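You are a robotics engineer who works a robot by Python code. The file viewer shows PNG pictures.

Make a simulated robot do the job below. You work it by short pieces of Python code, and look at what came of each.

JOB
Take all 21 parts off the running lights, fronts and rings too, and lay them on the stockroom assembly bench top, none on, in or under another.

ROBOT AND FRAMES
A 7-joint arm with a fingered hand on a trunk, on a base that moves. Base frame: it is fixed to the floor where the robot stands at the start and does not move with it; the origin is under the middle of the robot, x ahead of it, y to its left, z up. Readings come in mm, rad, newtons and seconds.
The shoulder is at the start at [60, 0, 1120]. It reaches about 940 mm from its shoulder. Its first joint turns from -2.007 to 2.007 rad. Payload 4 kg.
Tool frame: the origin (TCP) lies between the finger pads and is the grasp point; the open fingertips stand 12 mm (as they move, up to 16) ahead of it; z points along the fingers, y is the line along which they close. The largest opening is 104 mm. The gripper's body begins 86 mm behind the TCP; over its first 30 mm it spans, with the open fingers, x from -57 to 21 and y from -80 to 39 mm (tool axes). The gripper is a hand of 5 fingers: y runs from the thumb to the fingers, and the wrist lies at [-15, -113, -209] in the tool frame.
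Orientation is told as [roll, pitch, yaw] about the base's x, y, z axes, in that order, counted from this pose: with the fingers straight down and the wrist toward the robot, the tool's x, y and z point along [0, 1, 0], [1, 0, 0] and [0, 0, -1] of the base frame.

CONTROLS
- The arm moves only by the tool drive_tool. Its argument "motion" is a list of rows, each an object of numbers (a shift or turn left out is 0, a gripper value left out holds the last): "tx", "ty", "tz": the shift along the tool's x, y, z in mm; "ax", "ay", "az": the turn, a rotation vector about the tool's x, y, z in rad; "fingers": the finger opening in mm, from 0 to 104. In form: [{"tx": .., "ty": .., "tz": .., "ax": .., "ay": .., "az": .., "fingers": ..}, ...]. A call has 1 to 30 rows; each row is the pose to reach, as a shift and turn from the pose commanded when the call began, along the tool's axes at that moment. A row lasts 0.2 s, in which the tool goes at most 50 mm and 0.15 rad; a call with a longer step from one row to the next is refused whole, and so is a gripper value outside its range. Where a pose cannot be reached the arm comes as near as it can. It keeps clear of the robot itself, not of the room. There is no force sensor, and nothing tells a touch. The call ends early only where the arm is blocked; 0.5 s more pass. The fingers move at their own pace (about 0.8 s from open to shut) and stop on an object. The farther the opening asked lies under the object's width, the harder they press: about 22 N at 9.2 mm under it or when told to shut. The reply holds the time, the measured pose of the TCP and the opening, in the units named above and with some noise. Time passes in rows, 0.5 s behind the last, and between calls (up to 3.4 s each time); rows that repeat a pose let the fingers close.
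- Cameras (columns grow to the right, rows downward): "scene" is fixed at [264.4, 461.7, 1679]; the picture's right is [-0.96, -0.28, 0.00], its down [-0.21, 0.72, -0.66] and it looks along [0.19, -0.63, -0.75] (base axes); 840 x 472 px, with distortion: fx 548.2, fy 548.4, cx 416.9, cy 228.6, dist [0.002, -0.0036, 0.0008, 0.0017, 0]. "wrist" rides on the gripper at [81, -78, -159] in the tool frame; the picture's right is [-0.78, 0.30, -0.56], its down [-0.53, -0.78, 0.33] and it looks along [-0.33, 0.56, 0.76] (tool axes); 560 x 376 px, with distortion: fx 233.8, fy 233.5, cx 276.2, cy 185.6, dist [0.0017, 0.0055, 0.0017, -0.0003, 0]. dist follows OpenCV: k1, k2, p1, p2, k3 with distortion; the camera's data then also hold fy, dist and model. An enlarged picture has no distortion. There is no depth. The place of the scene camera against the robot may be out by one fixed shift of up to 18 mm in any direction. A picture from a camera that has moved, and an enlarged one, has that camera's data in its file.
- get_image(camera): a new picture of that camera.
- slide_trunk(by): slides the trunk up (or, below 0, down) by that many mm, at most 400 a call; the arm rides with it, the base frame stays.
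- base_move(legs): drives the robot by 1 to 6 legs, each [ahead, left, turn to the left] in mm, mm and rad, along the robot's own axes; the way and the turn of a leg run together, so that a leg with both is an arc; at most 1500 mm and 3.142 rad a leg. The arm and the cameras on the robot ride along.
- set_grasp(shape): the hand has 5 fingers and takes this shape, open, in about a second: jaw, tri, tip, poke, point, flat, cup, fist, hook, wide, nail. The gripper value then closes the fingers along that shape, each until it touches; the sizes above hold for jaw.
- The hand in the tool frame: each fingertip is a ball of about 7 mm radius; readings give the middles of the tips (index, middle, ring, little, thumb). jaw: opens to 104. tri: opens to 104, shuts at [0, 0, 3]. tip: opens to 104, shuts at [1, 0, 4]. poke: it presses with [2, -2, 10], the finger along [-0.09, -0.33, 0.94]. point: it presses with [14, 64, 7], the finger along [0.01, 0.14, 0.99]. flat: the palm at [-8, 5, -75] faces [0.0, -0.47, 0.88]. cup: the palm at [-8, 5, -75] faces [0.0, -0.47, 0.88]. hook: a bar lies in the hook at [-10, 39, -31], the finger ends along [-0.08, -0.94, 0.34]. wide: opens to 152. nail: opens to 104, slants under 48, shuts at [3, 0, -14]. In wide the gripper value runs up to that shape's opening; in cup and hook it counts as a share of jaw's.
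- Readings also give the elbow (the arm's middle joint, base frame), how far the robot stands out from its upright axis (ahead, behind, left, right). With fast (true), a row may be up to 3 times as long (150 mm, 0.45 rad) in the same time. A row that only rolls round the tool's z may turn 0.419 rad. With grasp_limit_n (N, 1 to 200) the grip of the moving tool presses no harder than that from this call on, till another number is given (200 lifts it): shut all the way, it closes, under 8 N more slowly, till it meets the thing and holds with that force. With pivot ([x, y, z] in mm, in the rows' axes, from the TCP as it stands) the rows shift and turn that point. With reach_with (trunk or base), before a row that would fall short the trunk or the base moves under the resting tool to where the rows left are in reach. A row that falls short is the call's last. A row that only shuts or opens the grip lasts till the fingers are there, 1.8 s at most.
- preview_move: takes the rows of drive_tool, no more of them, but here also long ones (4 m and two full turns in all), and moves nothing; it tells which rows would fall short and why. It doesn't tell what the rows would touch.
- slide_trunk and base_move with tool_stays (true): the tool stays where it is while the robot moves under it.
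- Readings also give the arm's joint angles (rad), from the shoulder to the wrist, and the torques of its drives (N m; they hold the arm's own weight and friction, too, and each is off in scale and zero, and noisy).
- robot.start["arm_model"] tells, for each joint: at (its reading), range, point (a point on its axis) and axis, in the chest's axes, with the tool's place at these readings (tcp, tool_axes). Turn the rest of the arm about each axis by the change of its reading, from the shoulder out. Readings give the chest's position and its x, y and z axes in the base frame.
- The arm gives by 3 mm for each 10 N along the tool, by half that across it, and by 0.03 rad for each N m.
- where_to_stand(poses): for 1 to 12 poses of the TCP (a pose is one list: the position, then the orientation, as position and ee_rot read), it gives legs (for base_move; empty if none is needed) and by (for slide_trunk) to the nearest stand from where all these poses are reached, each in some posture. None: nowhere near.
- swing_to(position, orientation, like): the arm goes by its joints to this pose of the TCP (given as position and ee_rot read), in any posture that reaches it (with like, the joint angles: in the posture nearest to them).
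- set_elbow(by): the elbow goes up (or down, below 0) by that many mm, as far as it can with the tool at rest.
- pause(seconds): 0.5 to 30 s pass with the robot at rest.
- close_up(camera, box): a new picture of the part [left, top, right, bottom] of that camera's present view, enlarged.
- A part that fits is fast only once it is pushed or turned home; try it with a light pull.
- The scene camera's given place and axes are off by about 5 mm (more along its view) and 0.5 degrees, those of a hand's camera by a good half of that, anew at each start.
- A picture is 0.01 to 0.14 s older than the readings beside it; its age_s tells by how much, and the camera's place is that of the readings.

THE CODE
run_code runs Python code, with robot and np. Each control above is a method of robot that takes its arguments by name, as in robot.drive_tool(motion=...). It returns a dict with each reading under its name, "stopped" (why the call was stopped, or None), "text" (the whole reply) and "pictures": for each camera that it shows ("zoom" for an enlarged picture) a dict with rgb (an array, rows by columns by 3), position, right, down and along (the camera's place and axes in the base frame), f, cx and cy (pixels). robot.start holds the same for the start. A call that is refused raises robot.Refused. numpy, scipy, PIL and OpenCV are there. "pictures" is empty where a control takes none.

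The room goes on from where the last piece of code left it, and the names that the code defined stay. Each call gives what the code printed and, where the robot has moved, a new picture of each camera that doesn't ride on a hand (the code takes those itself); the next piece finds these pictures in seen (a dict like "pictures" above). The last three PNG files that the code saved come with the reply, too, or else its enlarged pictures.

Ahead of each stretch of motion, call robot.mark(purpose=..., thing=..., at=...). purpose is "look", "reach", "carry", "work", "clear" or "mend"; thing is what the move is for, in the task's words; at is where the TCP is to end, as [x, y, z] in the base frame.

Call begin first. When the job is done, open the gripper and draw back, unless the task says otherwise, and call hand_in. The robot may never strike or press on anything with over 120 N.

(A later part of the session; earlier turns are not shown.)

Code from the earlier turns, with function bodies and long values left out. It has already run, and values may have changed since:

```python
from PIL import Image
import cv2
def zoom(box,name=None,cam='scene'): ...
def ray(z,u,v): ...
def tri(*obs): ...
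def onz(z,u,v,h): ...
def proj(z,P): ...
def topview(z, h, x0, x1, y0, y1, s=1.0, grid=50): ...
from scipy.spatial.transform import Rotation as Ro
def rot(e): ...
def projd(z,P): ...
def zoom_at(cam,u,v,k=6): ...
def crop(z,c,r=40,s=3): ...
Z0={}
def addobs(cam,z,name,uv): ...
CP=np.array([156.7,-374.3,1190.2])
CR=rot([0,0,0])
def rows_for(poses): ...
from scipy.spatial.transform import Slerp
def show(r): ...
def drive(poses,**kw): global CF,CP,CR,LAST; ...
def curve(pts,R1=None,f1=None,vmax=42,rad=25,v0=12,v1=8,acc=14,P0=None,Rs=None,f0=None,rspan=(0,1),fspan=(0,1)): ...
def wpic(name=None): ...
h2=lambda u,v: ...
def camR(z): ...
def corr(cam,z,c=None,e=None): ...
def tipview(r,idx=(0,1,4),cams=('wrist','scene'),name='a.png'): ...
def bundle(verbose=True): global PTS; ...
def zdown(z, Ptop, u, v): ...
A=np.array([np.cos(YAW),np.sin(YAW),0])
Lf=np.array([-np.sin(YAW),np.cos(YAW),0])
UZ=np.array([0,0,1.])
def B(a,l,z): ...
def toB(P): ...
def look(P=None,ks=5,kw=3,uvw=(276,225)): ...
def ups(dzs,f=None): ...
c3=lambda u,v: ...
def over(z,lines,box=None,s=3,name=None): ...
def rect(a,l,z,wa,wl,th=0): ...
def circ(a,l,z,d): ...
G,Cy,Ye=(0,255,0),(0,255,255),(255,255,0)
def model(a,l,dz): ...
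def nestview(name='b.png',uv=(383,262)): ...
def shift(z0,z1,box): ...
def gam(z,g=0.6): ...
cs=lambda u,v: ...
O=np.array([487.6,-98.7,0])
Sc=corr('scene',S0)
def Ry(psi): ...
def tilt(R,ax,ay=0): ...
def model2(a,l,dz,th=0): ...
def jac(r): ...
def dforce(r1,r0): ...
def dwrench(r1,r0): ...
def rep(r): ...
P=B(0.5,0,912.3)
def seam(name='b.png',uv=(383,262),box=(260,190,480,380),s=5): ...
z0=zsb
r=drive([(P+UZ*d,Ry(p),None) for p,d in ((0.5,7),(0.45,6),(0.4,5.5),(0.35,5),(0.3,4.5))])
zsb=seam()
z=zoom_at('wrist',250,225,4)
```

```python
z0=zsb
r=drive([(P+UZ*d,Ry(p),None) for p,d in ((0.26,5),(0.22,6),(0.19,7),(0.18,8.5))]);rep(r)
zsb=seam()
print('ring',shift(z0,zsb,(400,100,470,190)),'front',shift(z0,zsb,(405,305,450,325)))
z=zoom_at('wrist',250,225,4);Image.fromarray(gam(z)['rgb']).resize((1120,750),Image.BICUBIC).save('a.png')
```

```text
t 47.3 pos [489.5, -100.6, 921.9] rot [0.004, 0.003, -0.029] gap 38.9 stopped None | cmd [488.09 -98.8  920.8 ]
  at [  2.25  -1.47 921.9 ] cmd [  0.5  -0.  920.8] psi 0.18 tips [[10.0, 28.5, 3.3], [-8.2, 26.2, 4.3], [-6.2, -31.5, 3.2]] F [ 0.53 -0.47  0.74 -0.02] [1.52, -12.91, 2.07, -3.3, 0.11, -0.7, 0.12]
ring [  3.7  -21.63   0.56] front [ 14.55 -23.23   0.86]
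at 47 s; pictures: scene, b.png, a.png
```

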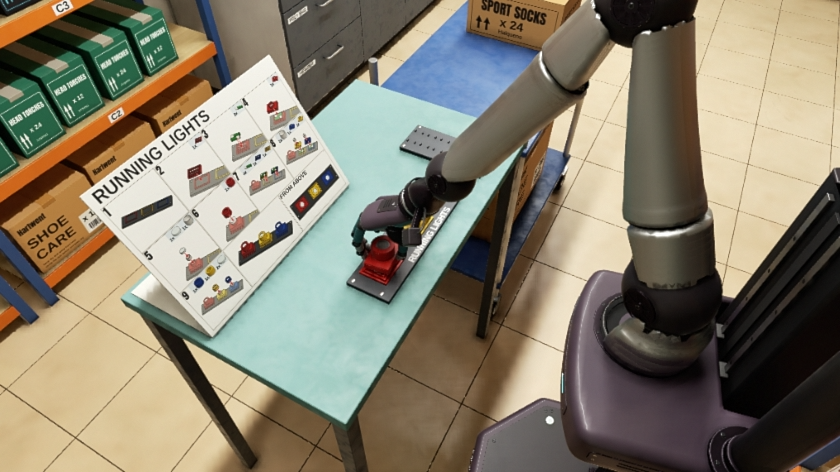

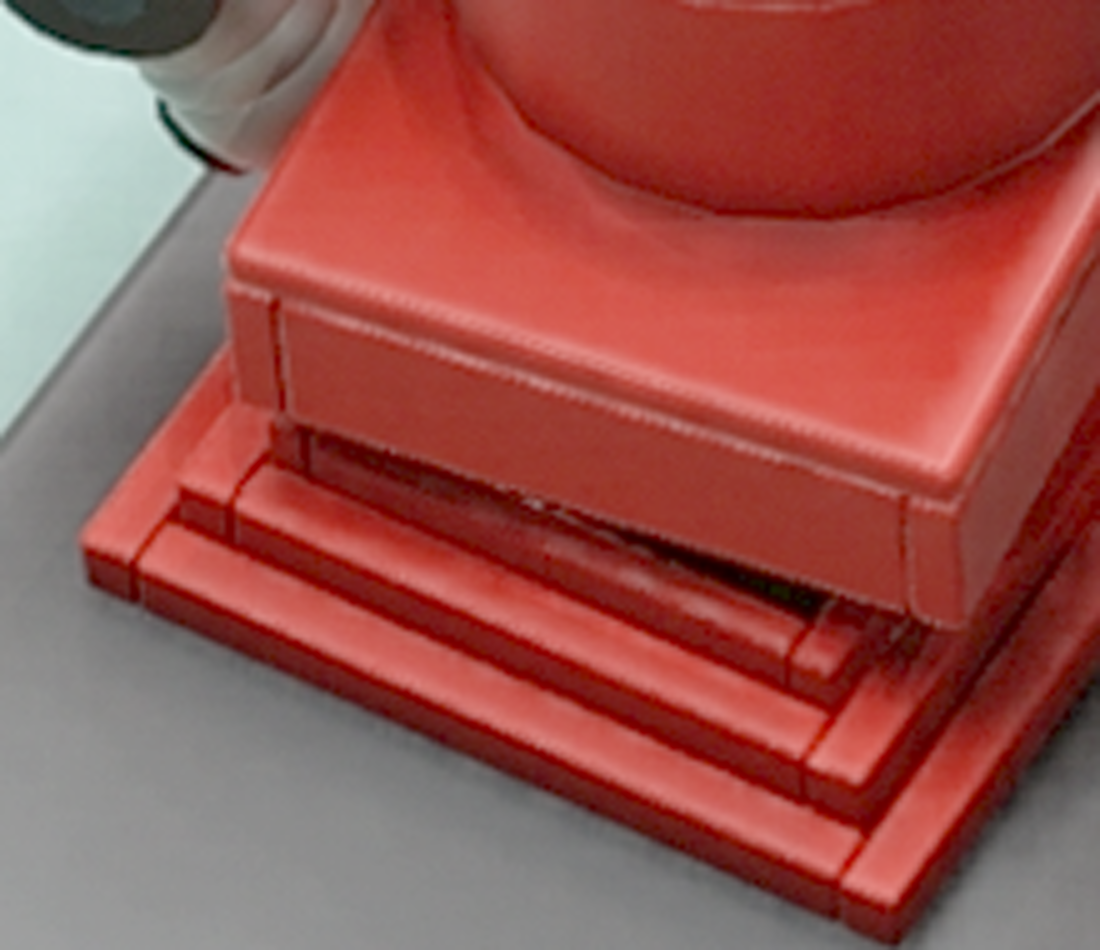

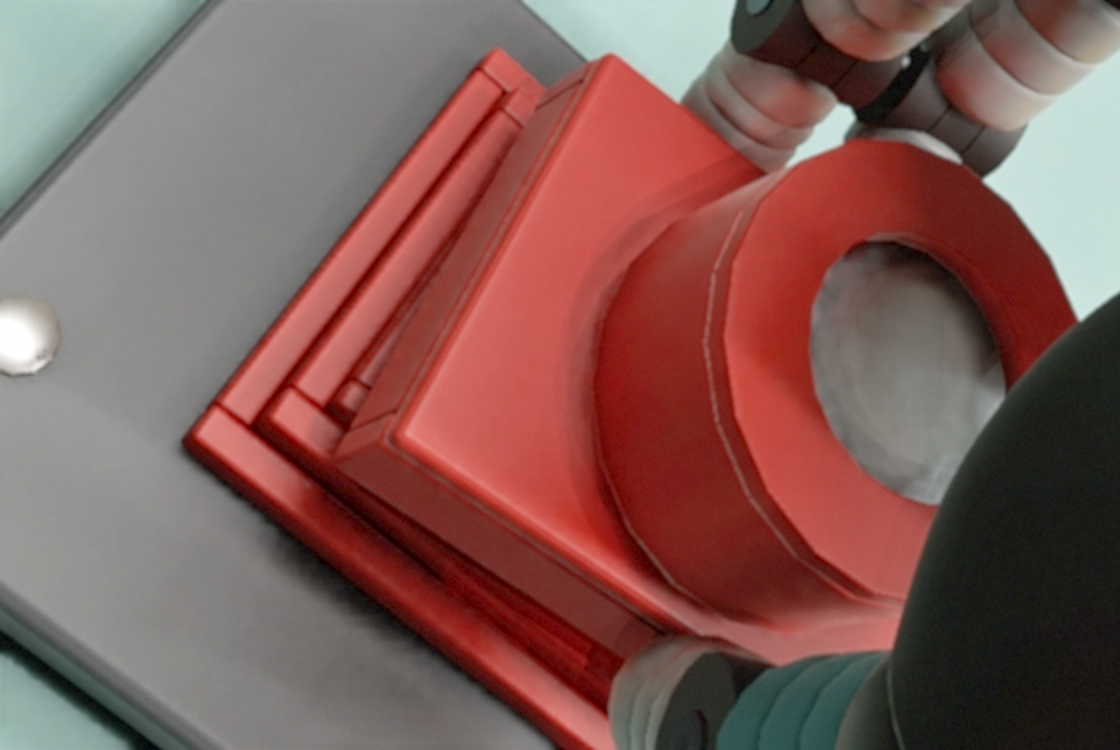

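```python
def topB(z,h,a0,a1,l0,l1,s=4.0,grid=20,g=0.7):
    W=int((l1-l0)*s);H=int((a1-a0)*s)
    ll=l1-(np.arange(W)+.5)/s; aa=a1-(np.arange(H)+.5)/s
    Aa,Ll=np.meshgrid(aa,ll,indexing='ij')
    Q=O+Aa[...,None]*A+Ll[...,None]*Lf+h*UZ-z['position']
    w=Q@z['along']
    u=z['cx']+z['f']*(Q@z['right'])/w; v=z['cy']+z['f']*(Q@z['down'])/w
    im=cv2.remap(gam(z,g)['rgb'],u.astype(np.float32),v.astype(np.float32),cv2.INTER_CUBIC).copy()
    if grid:
        ov=im.copy()
        for x in np.arange(np.ceil(a0/grid)*grid,a1,grid):
            r=int((a1-x)*s);cv2.line(ov,(0,r),(W,r),(255,255,0),1);cv2.putText(im,str(int(x)),(2,r-2),0,.45,(0,0,255),1);cv2.putText(ov,str(int(x)),(2,r-2),0,.45,(0,0,255),1)
        for y in np.arange(np.ceil(l0/grid)*grid,l1,grid):
            c=int((l1-y)*s);cv2.line(ov,(c,0),(c,H),(255,255,0),1);cv2.putText(im,str(int(y)),(c+2,H-4),0,.45,(0,0,255),1);cv2.putText(ov,str(int(y)),(c+2,H-4),0,.45,(0,0,255),1)
        im=cv2.addWeighted(im,0.55,ov,0.45,0)
    return im
Image.fromarray(gam(Z0['scene','p1'])['rgb']).resize((1260,712),Image.BICUBIC).save('a.png')
i1=topB(corr('scene',Z0['scene','p1']),893.1,-70,150,-405,-280,5);i2=topB(corr('scene',Z0['scene','p3']),893.1,-70,150,-405,-280,5)
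Image.fromarray(np.hstack([i1,i2])).save('b.png')
```

```text
at 47 s; pictures: a.png, b.png
```

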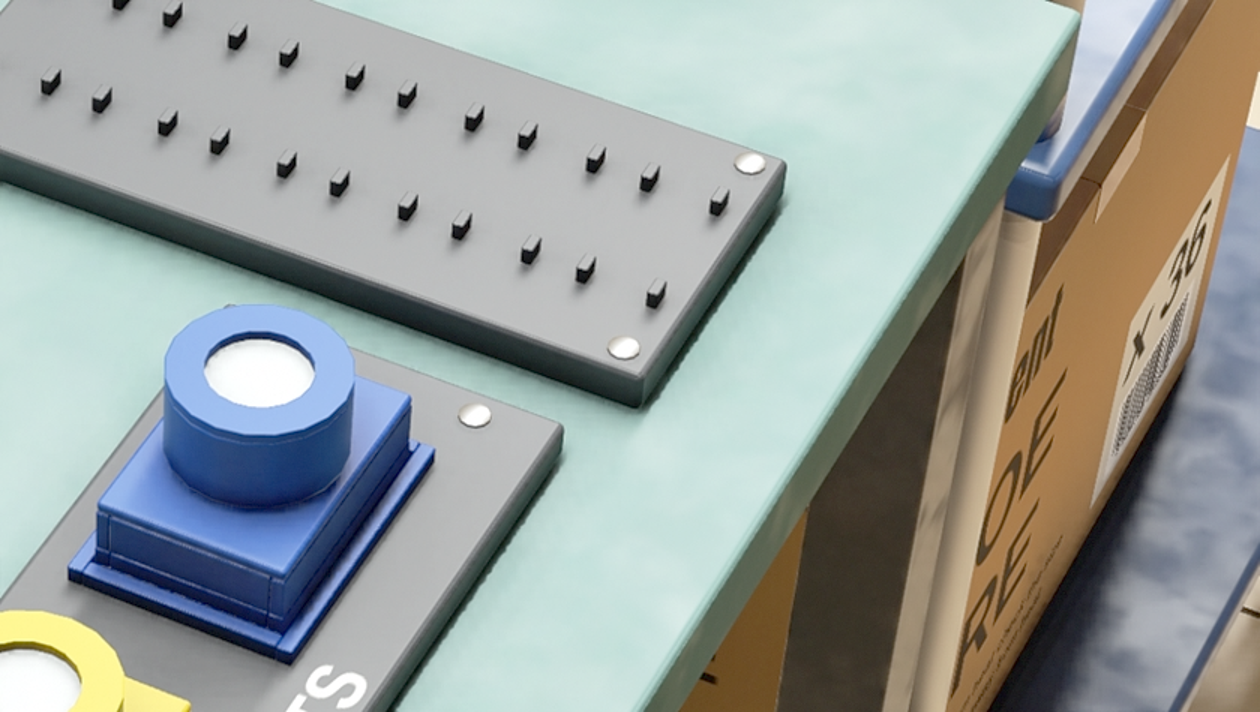

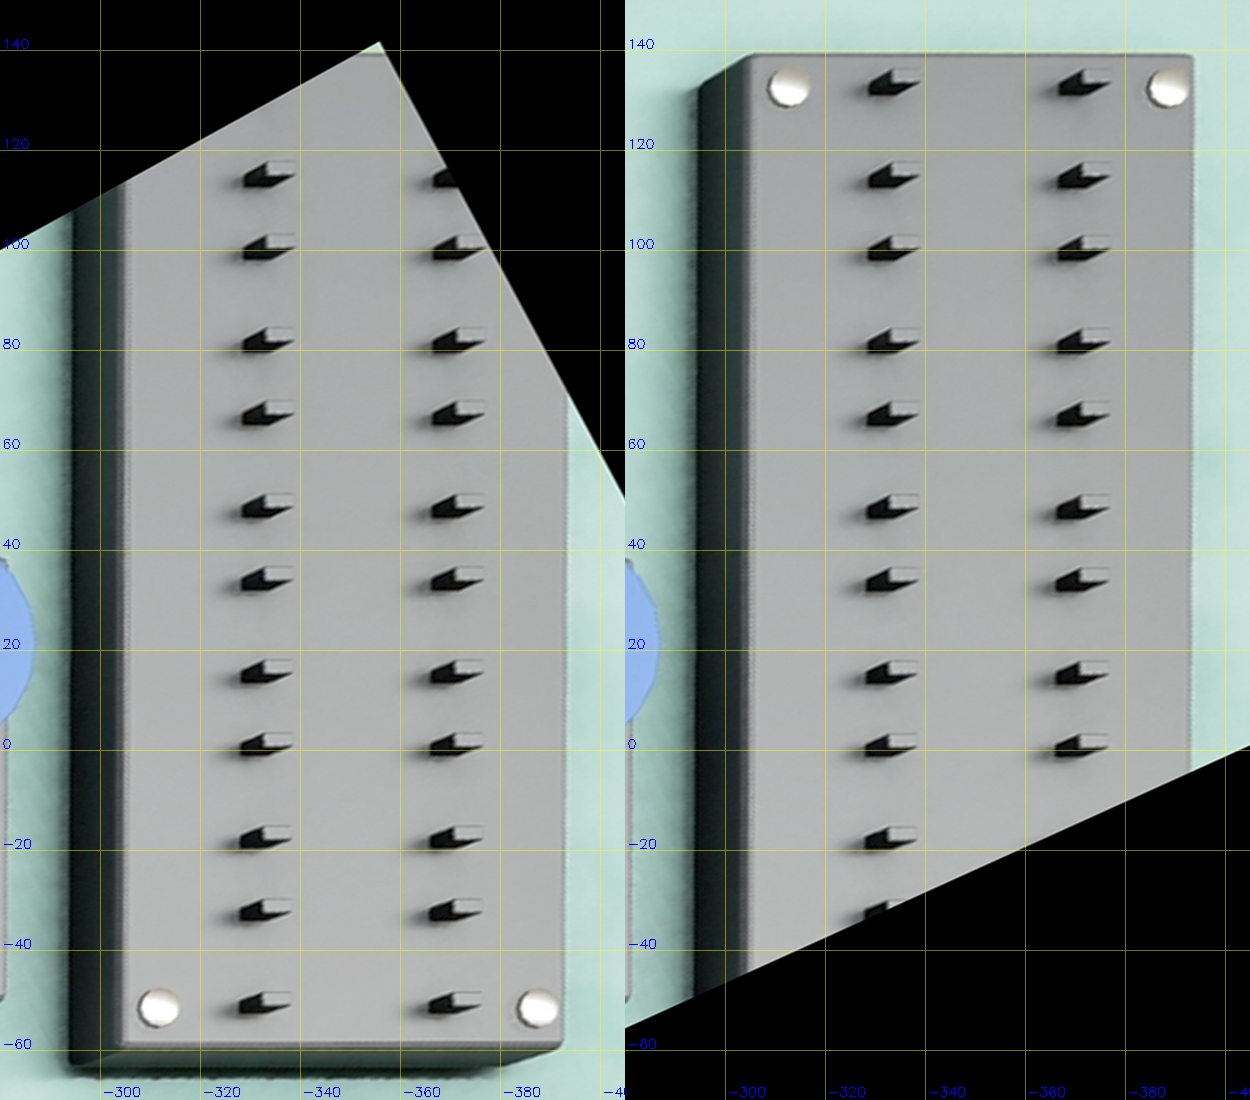

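```python
robot.mark(purpose='carry',thing='red front',at=list(B(28,200,893)))
r=drive(curve([B(0.5,0,950),B(28,200,950),B(28,200,899)],Ry(0.03),rad=40,v0=7,v1=6,rspan=(0.15,0.8)));rref=r;rep(r)
zw,zc=look(B(28,200,895),5,3)
z=corr('scene',zoom_at('scene',383,266,6));over(gam(z),[],(240,90,600,400),3,'c.png');zback=z
```

```text
t 50.9 pos [555.7, 90.0, 899.7] rot [0.0, 0.002, -0.179] gap 39.4 stopped None | cmd [556.41  91.17 899.  ]
  at [ 27.55 198.71 899.7 ] cmd [ 28. 200. 899.] psi 0.03 tips [[9.2, 29.4, 5.4], [-8.4, 26.0, 5.3], [0.9, -30.7, 2.9]] F [0. 0. 0. 0.] [1.47, -15.75, -2.32, -3.75, 0.14, -0.84, 0.07]
at 51 s; pictures: scene, a.png, b.png, c.png
```

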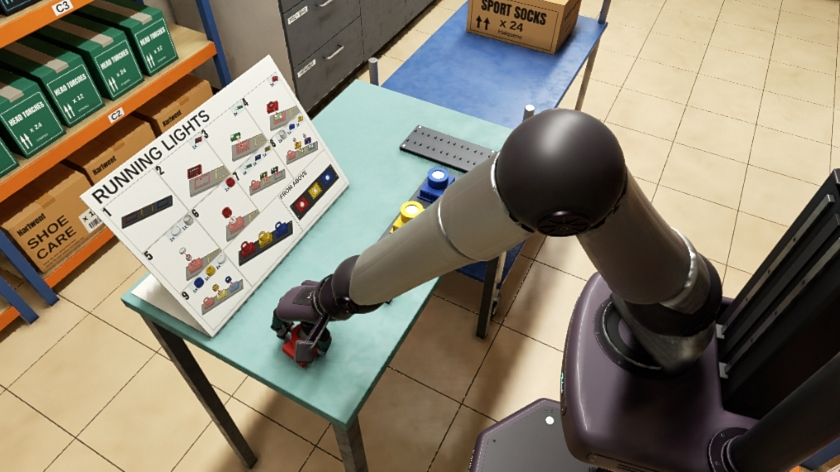

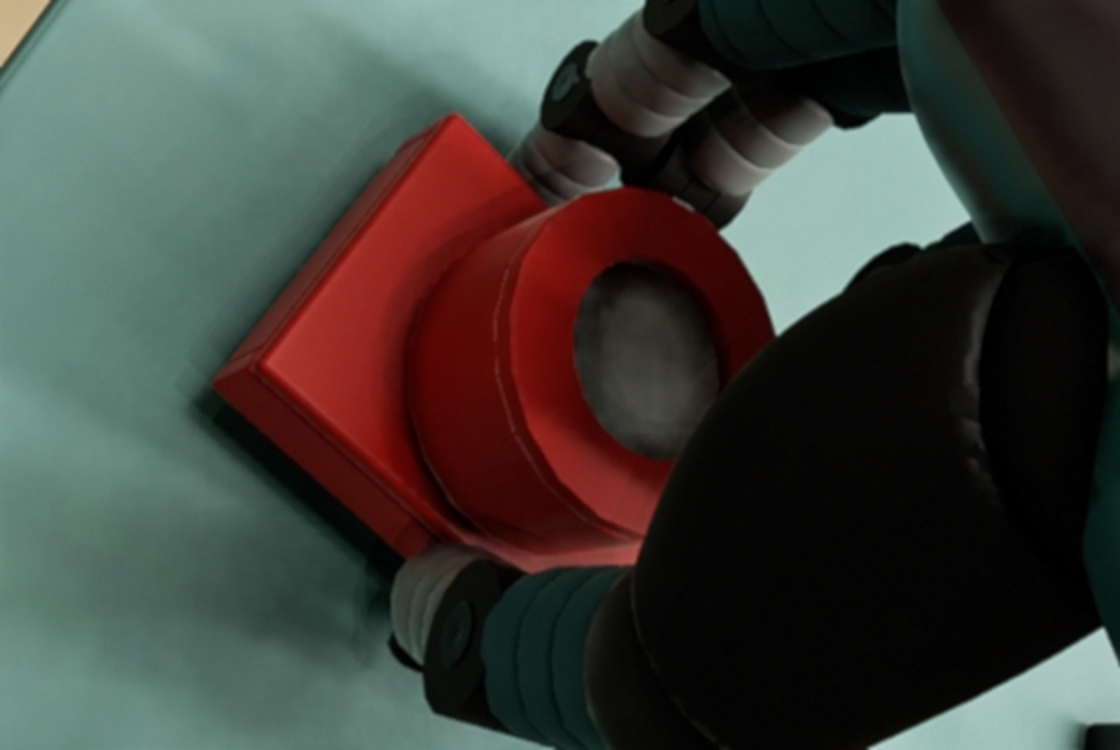

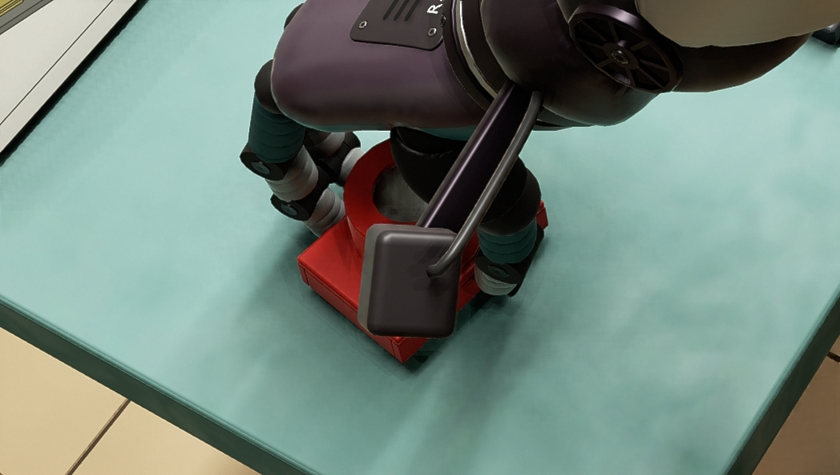

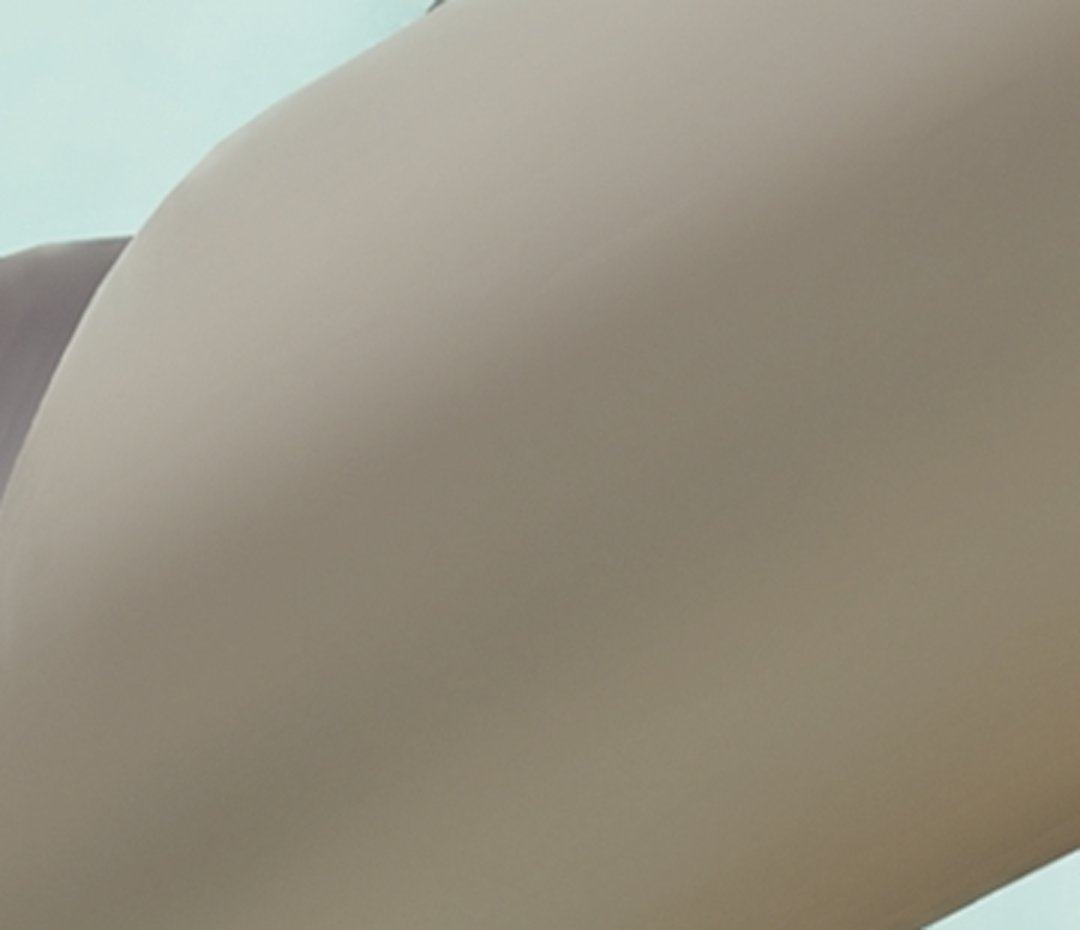

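```python
r=drive([(B(28,200,zz),Ry(p),None) for zz,p in ((898,0.1),(896,0.17),(894,0.2),(892,0.2))]);rep(r)
zw,zc=look(B(28,200,895),6,3)
```

```text
t 52.2 pos [556.9, 90.2, 893.8] rot [-0.002, -0.002, -0.007] gap 39.6 stopped None | cmd [556.41  91.17 892.  ]
  at [ 28.68 199.16 893.8 ] cmd [ 28. 200. 892.] psi 0.202 tips [[9.8, 28.5, 3.6], [-8.4, 26.0, 5.3], [0.7, -30.0, 3.0]] F [ 0.36  2.02 -4.4   0.03] [1.61, -13.98, -0.65, -3.29, 0.12, -0.43, 0.08]
at 52 s; pictures: scene, a.png, b.png
```

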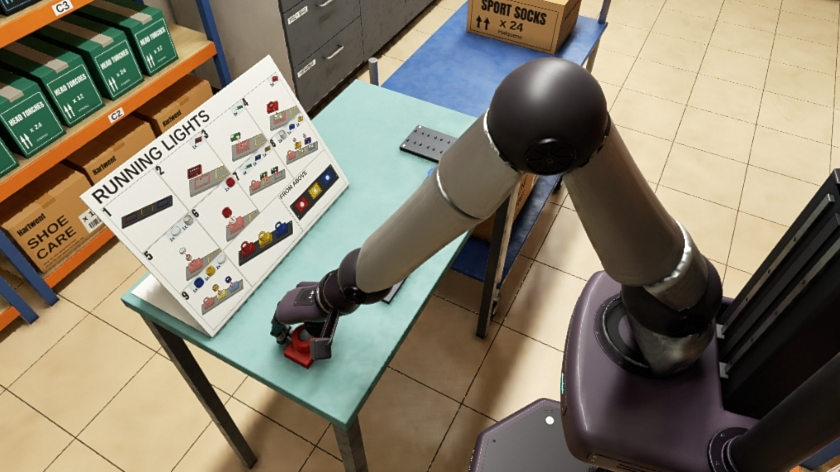

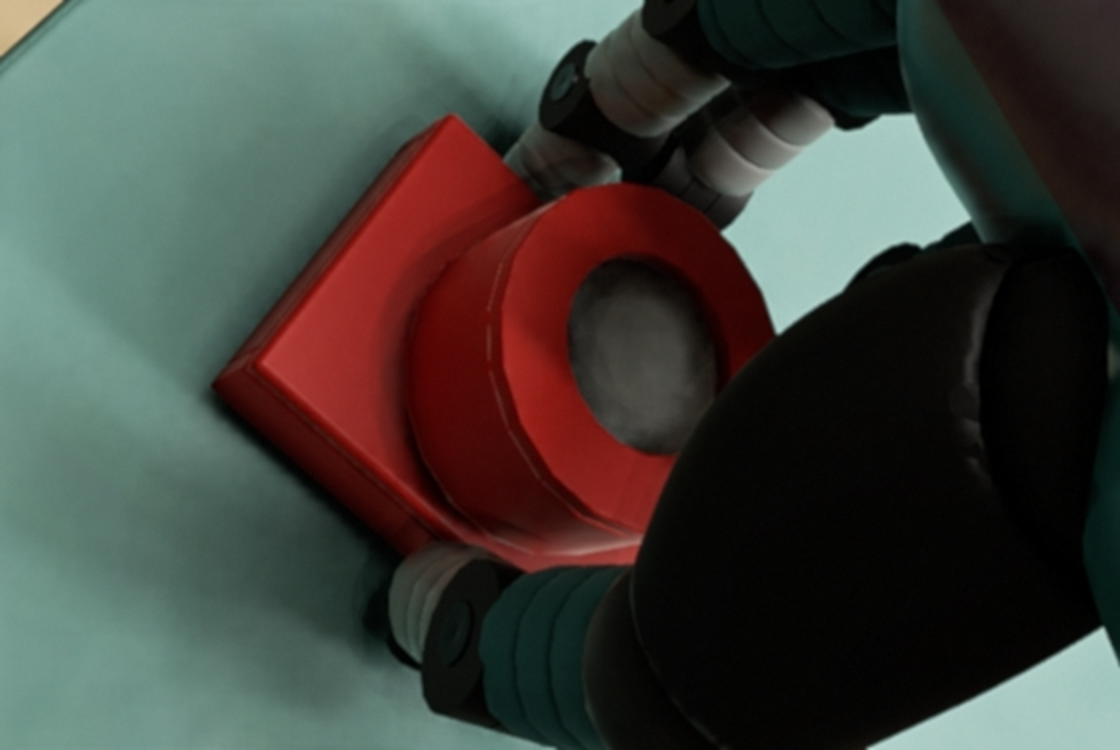

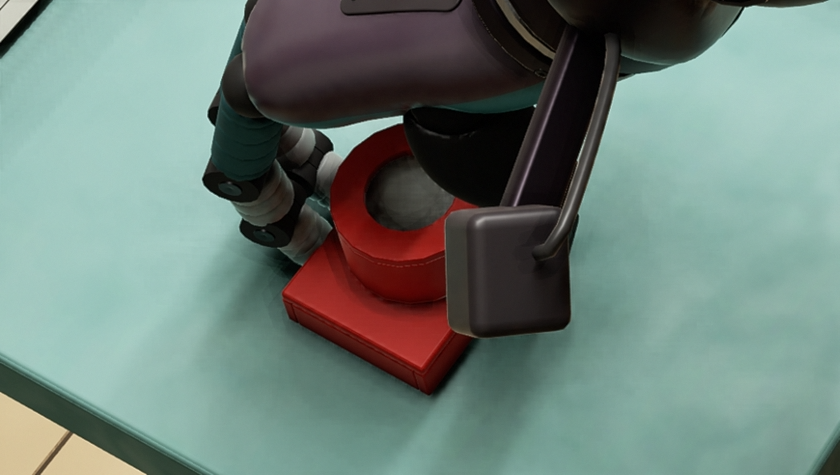

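```python
PHI=0.70;PSI=1.1
RT=tilt(Ry(PSI),PHI);sv=Ry(PSI)[:,1]
C=B(29,198,0)
Ph=C+sv*19+UZ*938
print(robot.preview_move(motion=rows_for([(B(28,200,935),CR,None),(Ph+UZ*8,RT,None),(C+sv*16+UZ*914,RT,None),(C+sv*16+UZ*914,tilt(Ry(PSI),0.45),None)]))['text'])
robot.mark(purpose='reach',thing='red ring',at=list(C+sv*16+UZ*915))
r=drive([(B(28,200,893.5),CR,62)])
rows=curve([B(28,200,950),Ph+UZ*14,Ph],RT,24,rad=12,v0=10,rspan=(0.35,0.95),fspan=(0.55,1),vmax=20)
rows=[(B(28,200,903),CR,None),(B(28,200,918),CR,None),(B(28,200,934),CR,None)]
sl=Slerp([0,1],Ro.from_matrix([CR,RT]));P0=B(28,200,934)
for t in np.linspace(0,1,10)[1:]:
    rows.append((P0+(Ph-P0)*t+UZ*14*np.sin(np.pi*t),sl(t).as_matrix(),24 if t>0.2 else None))
r=drive(rows);rref=r;rep(r);print(r['joint angles'],r['fingertips'])
zw,zc=look(C+UZ*920,6,3)
```

```text
every row is in reach
fingertips at the last pose, as now bent (base frame): [[575.0, 126.0, 898.0], [587.0, 113.0, 898.0], [602.0, 105.0, 975.0], [612.0, 98.0, 979.0], [548.0, 80.0, 925.0]]
t 53.1 pos [555.6, 91.1, 894.0] rot [-0.002, -0.002, -0.007] gap 62.0 stopped None | cmd [556.41  91.17 893.5 ]
t 56.1 pos [568.6, 103.0, 938.7] rot [-0.003, 0.702, 0.887] gap 24.8 stopped None | cmd [568.91 103.78 938.  ]
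  at [ 37.47 214.1  938.7 ] cmd [ 37.62 214.93 938.  ] psi 1.096 tips [[8.1, 19.2, 4.7], [-8.6, 18.5, 3.6], [-0.3, -20.2, 2.7]] F [0. 0. 0. 0.] [1.15, -19.52, -0.63, -5.5, 0.24, 0.2, 0.06]
[-0.291, 0.85, -0.098, 1.258, 0.045, 1.075, -0.686] [[8.1, 19.2, 4.7], [-8.6, 18.5, 3.6], [-25.0, -6.7, -55.6], [-36.3, -7.4, -61.5], [-0.3, -20.2, 2.7]]
at 56 s; pictures: scene, a.png, b.png
```

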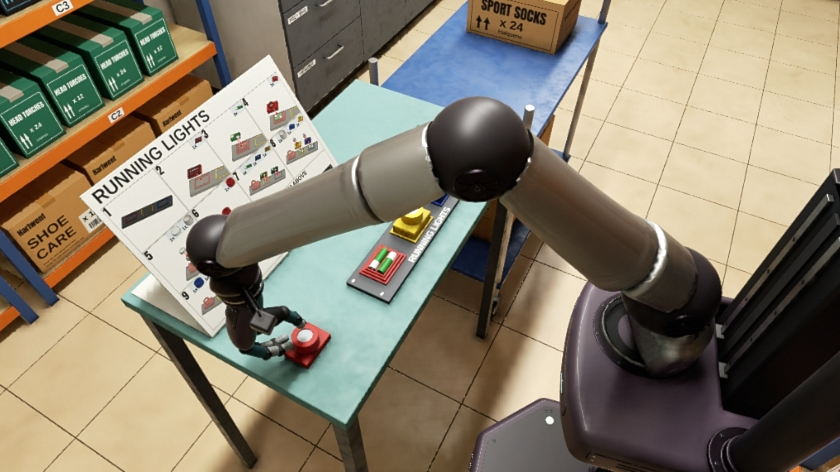

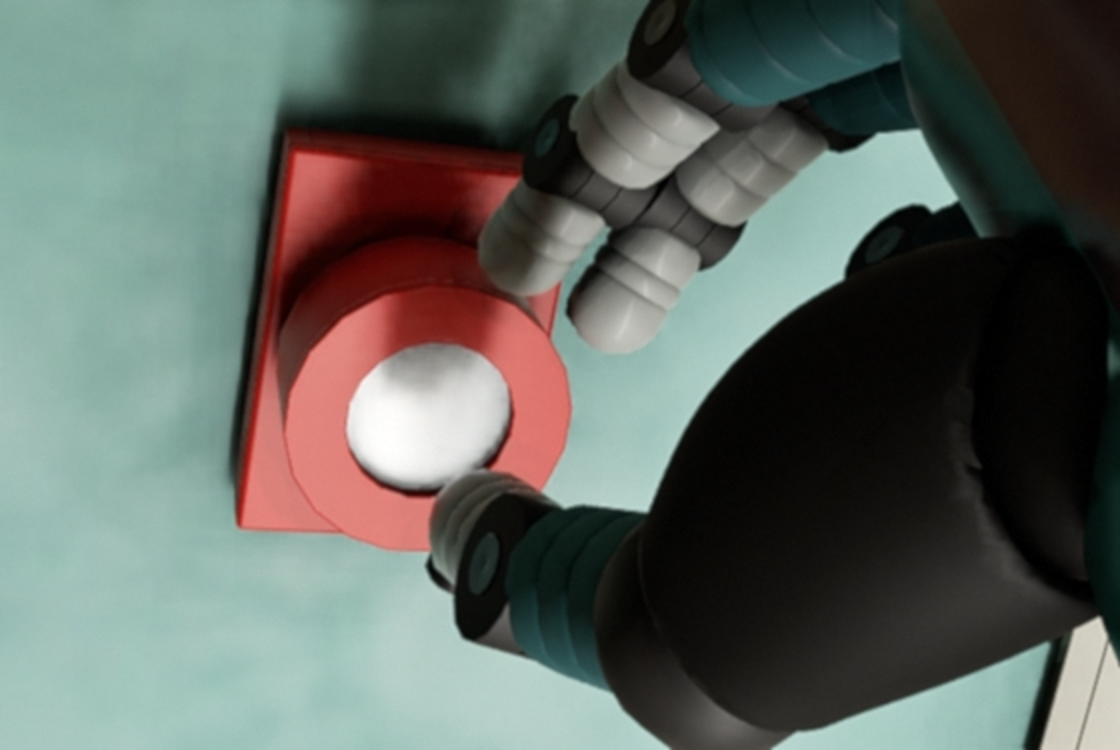

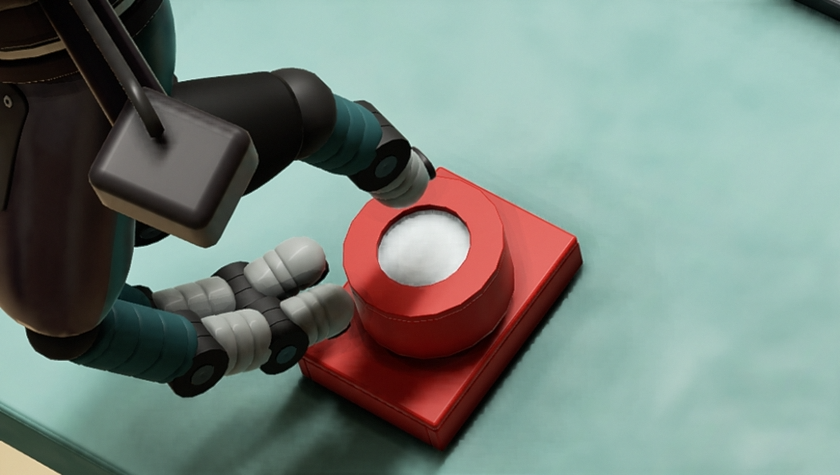

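```python
def tipsW(r): return [np.array(r['position'])+rot(r['ee_rot'])@np.array(r['fingertips'][i]) for i in (0,1,4)]
pw=onz(zw,*h2(431,418),919.05);ps=onz(zc,424.5,245.5,919.05);print(toB(pw),toB(ps),tri((zw,*h2(431,418)),(zc,424.5,245.5)))
for t in tipsW(r): print('tip',toB(t))
def ball(z,P,r_=7):
    v=P-z['position'];v/=np.linalg.norm(v);e1=np.cross(v,UZ+[.01,0,0]);e1/=np.linalg.norm(e1);e2=np.cross(v,e1)
    return [P+r_*(np.cos(t)*e1+np.sin(t)*e2) for t in np.linspace(0,2*np.pi,33)]
over(gam(zc),[(ball(zc,t),G) for t in tipsW(r)],(150,90,520,420),3,'a.png')
zw6=corr('wrist',zoom_at('wrist',270,215,4.5));over(gam(zw6),[(ball(zw6,t),G) for t in tipsW(r)],None,2,'b.png')
zback=corr('scene',zoom_at('scene',383,266,6));over(gam(zback),[],(260,110,590,380),3.6,'c.png');
```

```text
[ 27.58 201.78 919.05] [ 26.91 199.13 919.05] (array([557.08,  89.11, 913.7 ]), [1.1, 1.1])
tip [ 35.6  228.12 922.69]
tip [ 50.54 220.67 924.02]
tip [ 29.89 198.7  949.68]
at 56 s; pictures: a.png, b.png, c.png
```

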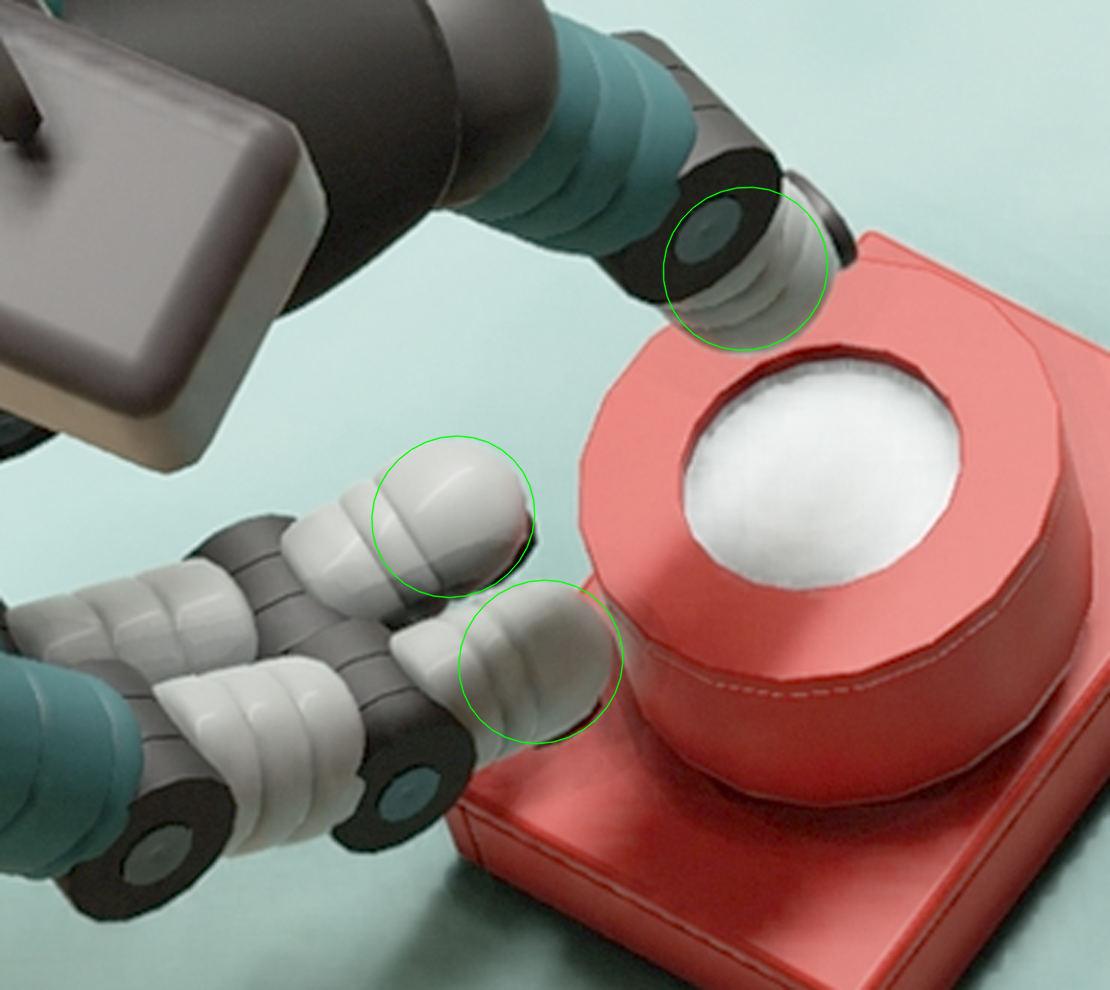

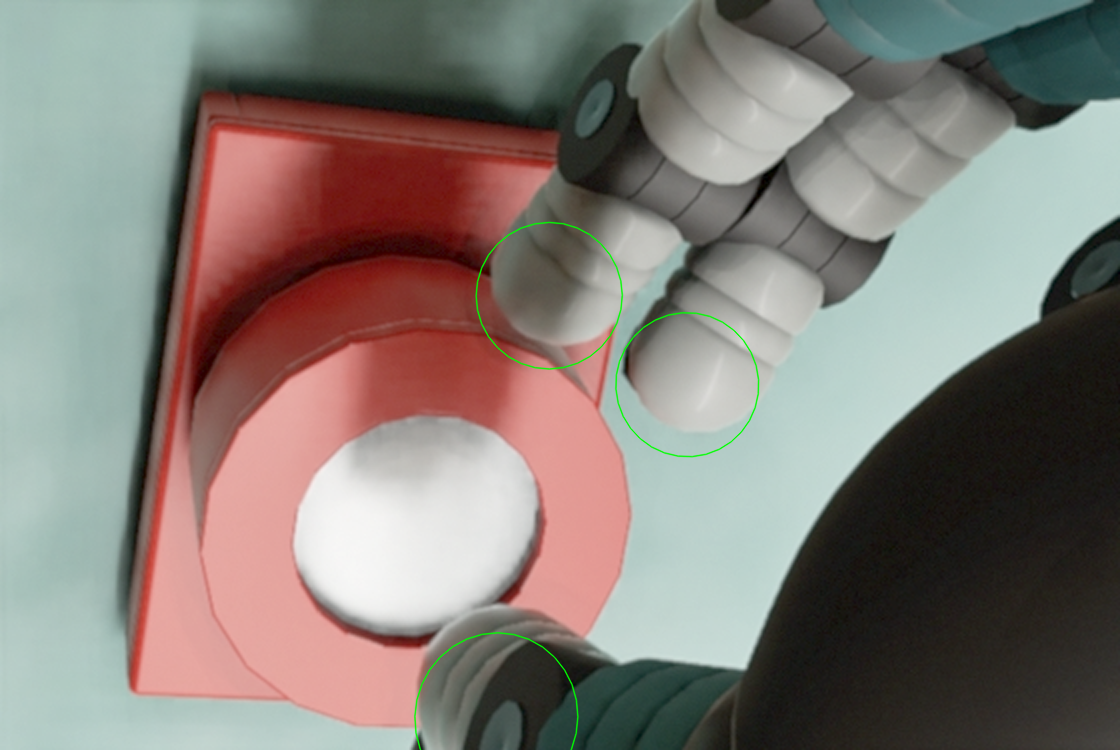

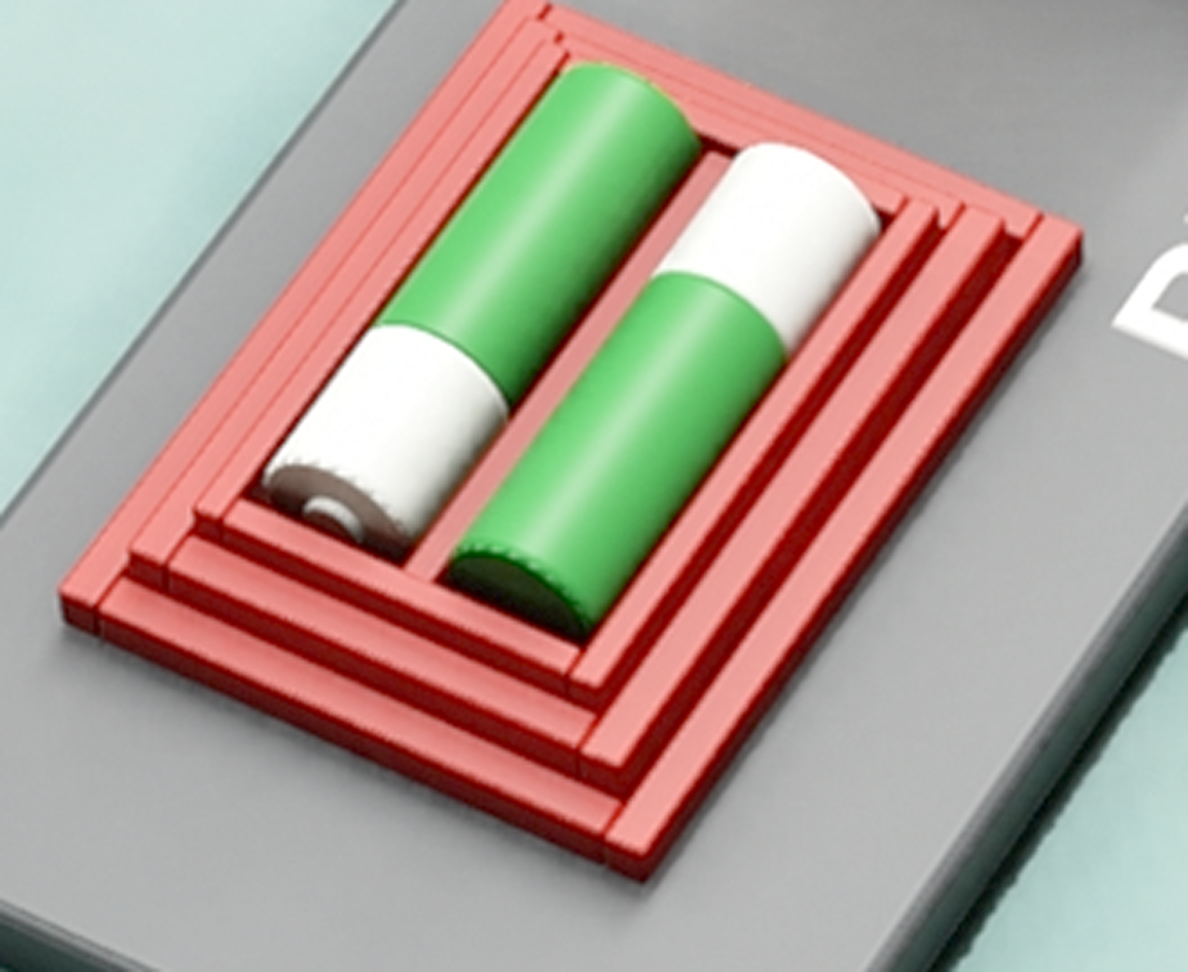

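```python
C=B(27.1,199.3,0);PHI=0.62;RT=tilt(Ry(PSI),PHI)
fm=np.array([-0.25,18.85,4.15])
def tcp_for(s,z,R_): return C+sv*s+UZ*z-R_@fm
def sx(P): return np.array([(P-C)@sv,(P-C)@Ry(PSI)[:,0],P[2]])
err=np.array(LAST['position'])-CP;print(err)
r=drive([(tcp_for(29.5,917,RT),tilt(Ry(PSI),0.66),None),(tcp_for(28.8,910,RT),RT,None),(tcp_for(28.3,905,RT),RT,None),(tcp_for(28,902,RT),RT,None),(tcp_for(27.8,900,RT),RT,None)]);rep(r)
def tipl(r):
    for t in tipsW(r): print('   tip s,x,z',sx(t))
tipl(r)
def both(r,P,box=(150,90,570,440),k=4.5,uv=(280,215)):
    zc=corr('scene',zoom_at('scene',*projd(Sc,P),6));over(gam(zc),[],box,2.8,'a.png')
    zw=corr('wrist',zoom_at('wrist',*uv,k));over(gam(zw),[],None,2,'b.png');return zw,zc
zw,zc=both(r,C+UZ*920)
```

```text
[-0.31 -0.78  0.7 ]
t 57.4 pos [564.8, 103.4, 915.6] rot [-0.001, 0.621, 0.886] gap 24.8 stopped None | cmd [564.53 102.39 914.33]
  at [ 33.67 213.71 915.6 ] cmd [ 33.62 212.67 914.33] psi 1.095 tips [[8.1, 19.2, 4.7], [-6.7, 18.9, 3.4], [-0.3, -20.2, 2.7]] F [ 0.79 -0.06 -2.83 -0.04] [1.55, -18.44, -0.37, -4.87, 0.17, -0.08, 0.08]
   tip s,x,z [ 28.74   8.7  900.6 ]
   tip s,x,z [ 29.18  -6.1  901.84]
   tip s,x,z [ -2.18   0.47 925.16]
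at 57 s; pictures: scene, a.png, b.png
```

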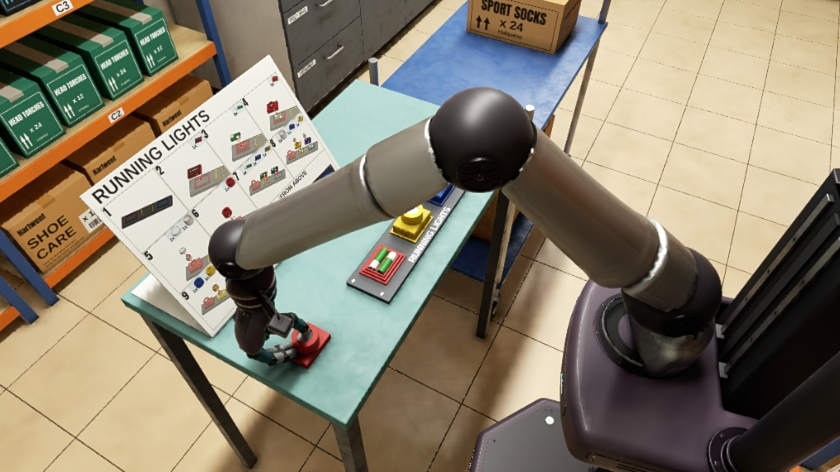

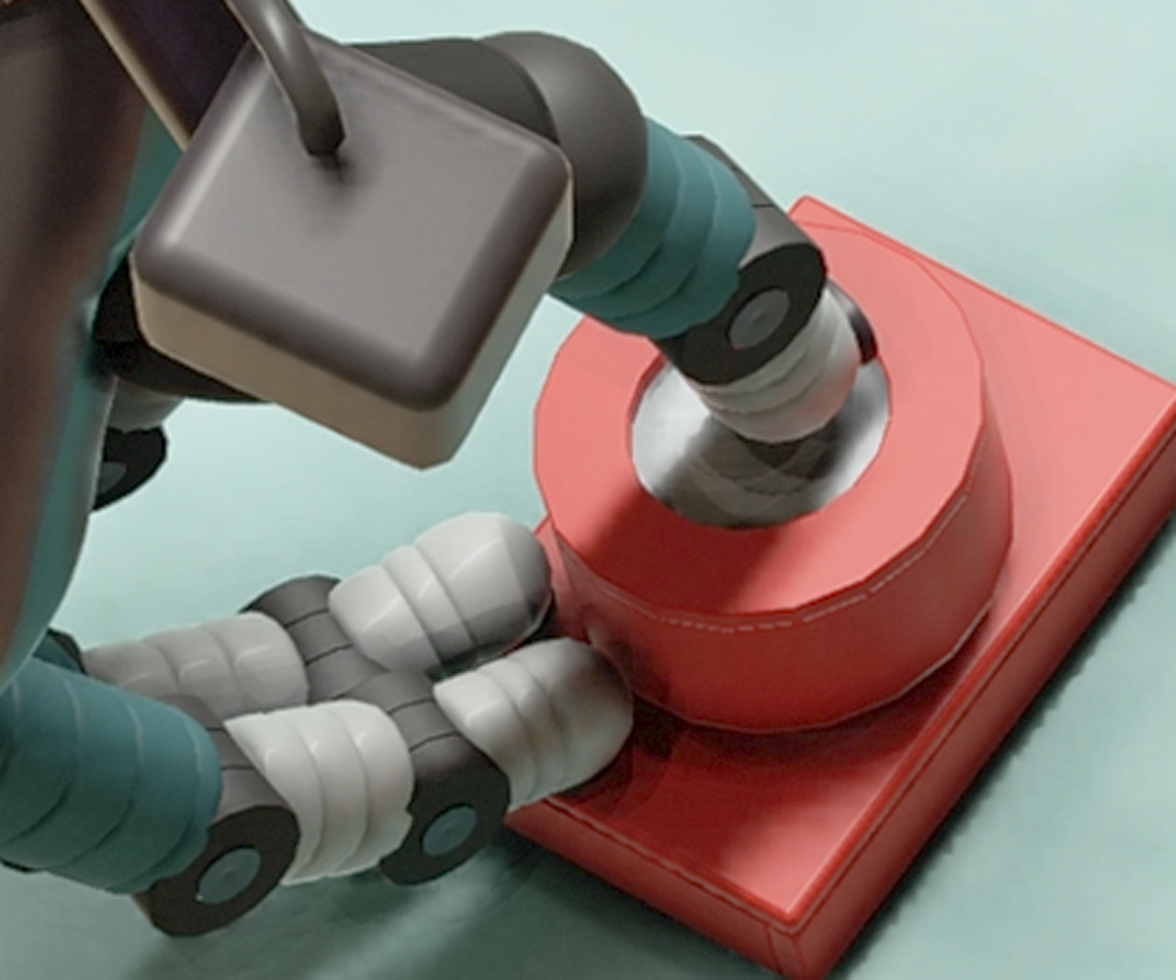

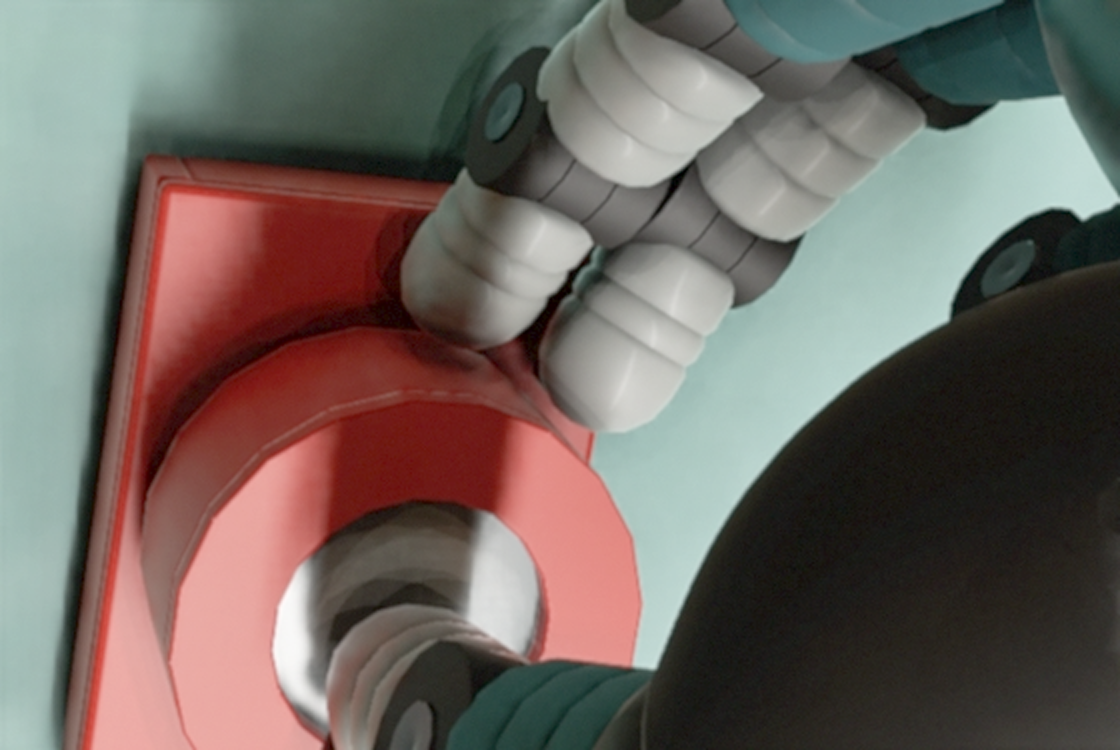

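```python
robot.mark(purpose='work',thing='red ring',at=list(CP))
z0=zc
r=drive([(tcp_for(26.8,898,RT),RT,None),(tcp_for(26.8,898,RT),RT,8)]);rep(r);tipl(r)
zw,zc=both(r,C+UZ*920)
print('ring',shift(z0,zc,(470,260,520,340)),'front',shift(z0,zc,(410,395,460,445)))
```

```text
t 62.7 pos [564.4, 100.0, 913.7] rot [-0.004, 0.624, 0.886] gap 17.3 stopped None | cmd [563.91 101.61 912.33]
  at [ 33.99 210.3  913.7 ] cmd [ 33.17 211.77 912.33] psi 1.095 tips [[8.7, 13.7, 3.9], [-8.9, 15.3, 2.5], [-1.5, -16.3, 3.5]] F [ 0.45 -0.66 -4.87 -0.04] [1.5, -17.54, -0.7, -3.85, 0.1, -0.04, 0.07]
   tip s,x,z [ 21.79   7.49 902.5 ]
   tip s,x,z [ 23.85 -10.12 902.76]
   tip s,x,z [ -2.35  -2.58 920.39]
ring [ 9.69 -6.47  0.97] front [10.76 -6.95  0.97]
at 66 s; pictures: scene, a.png, b.png
```

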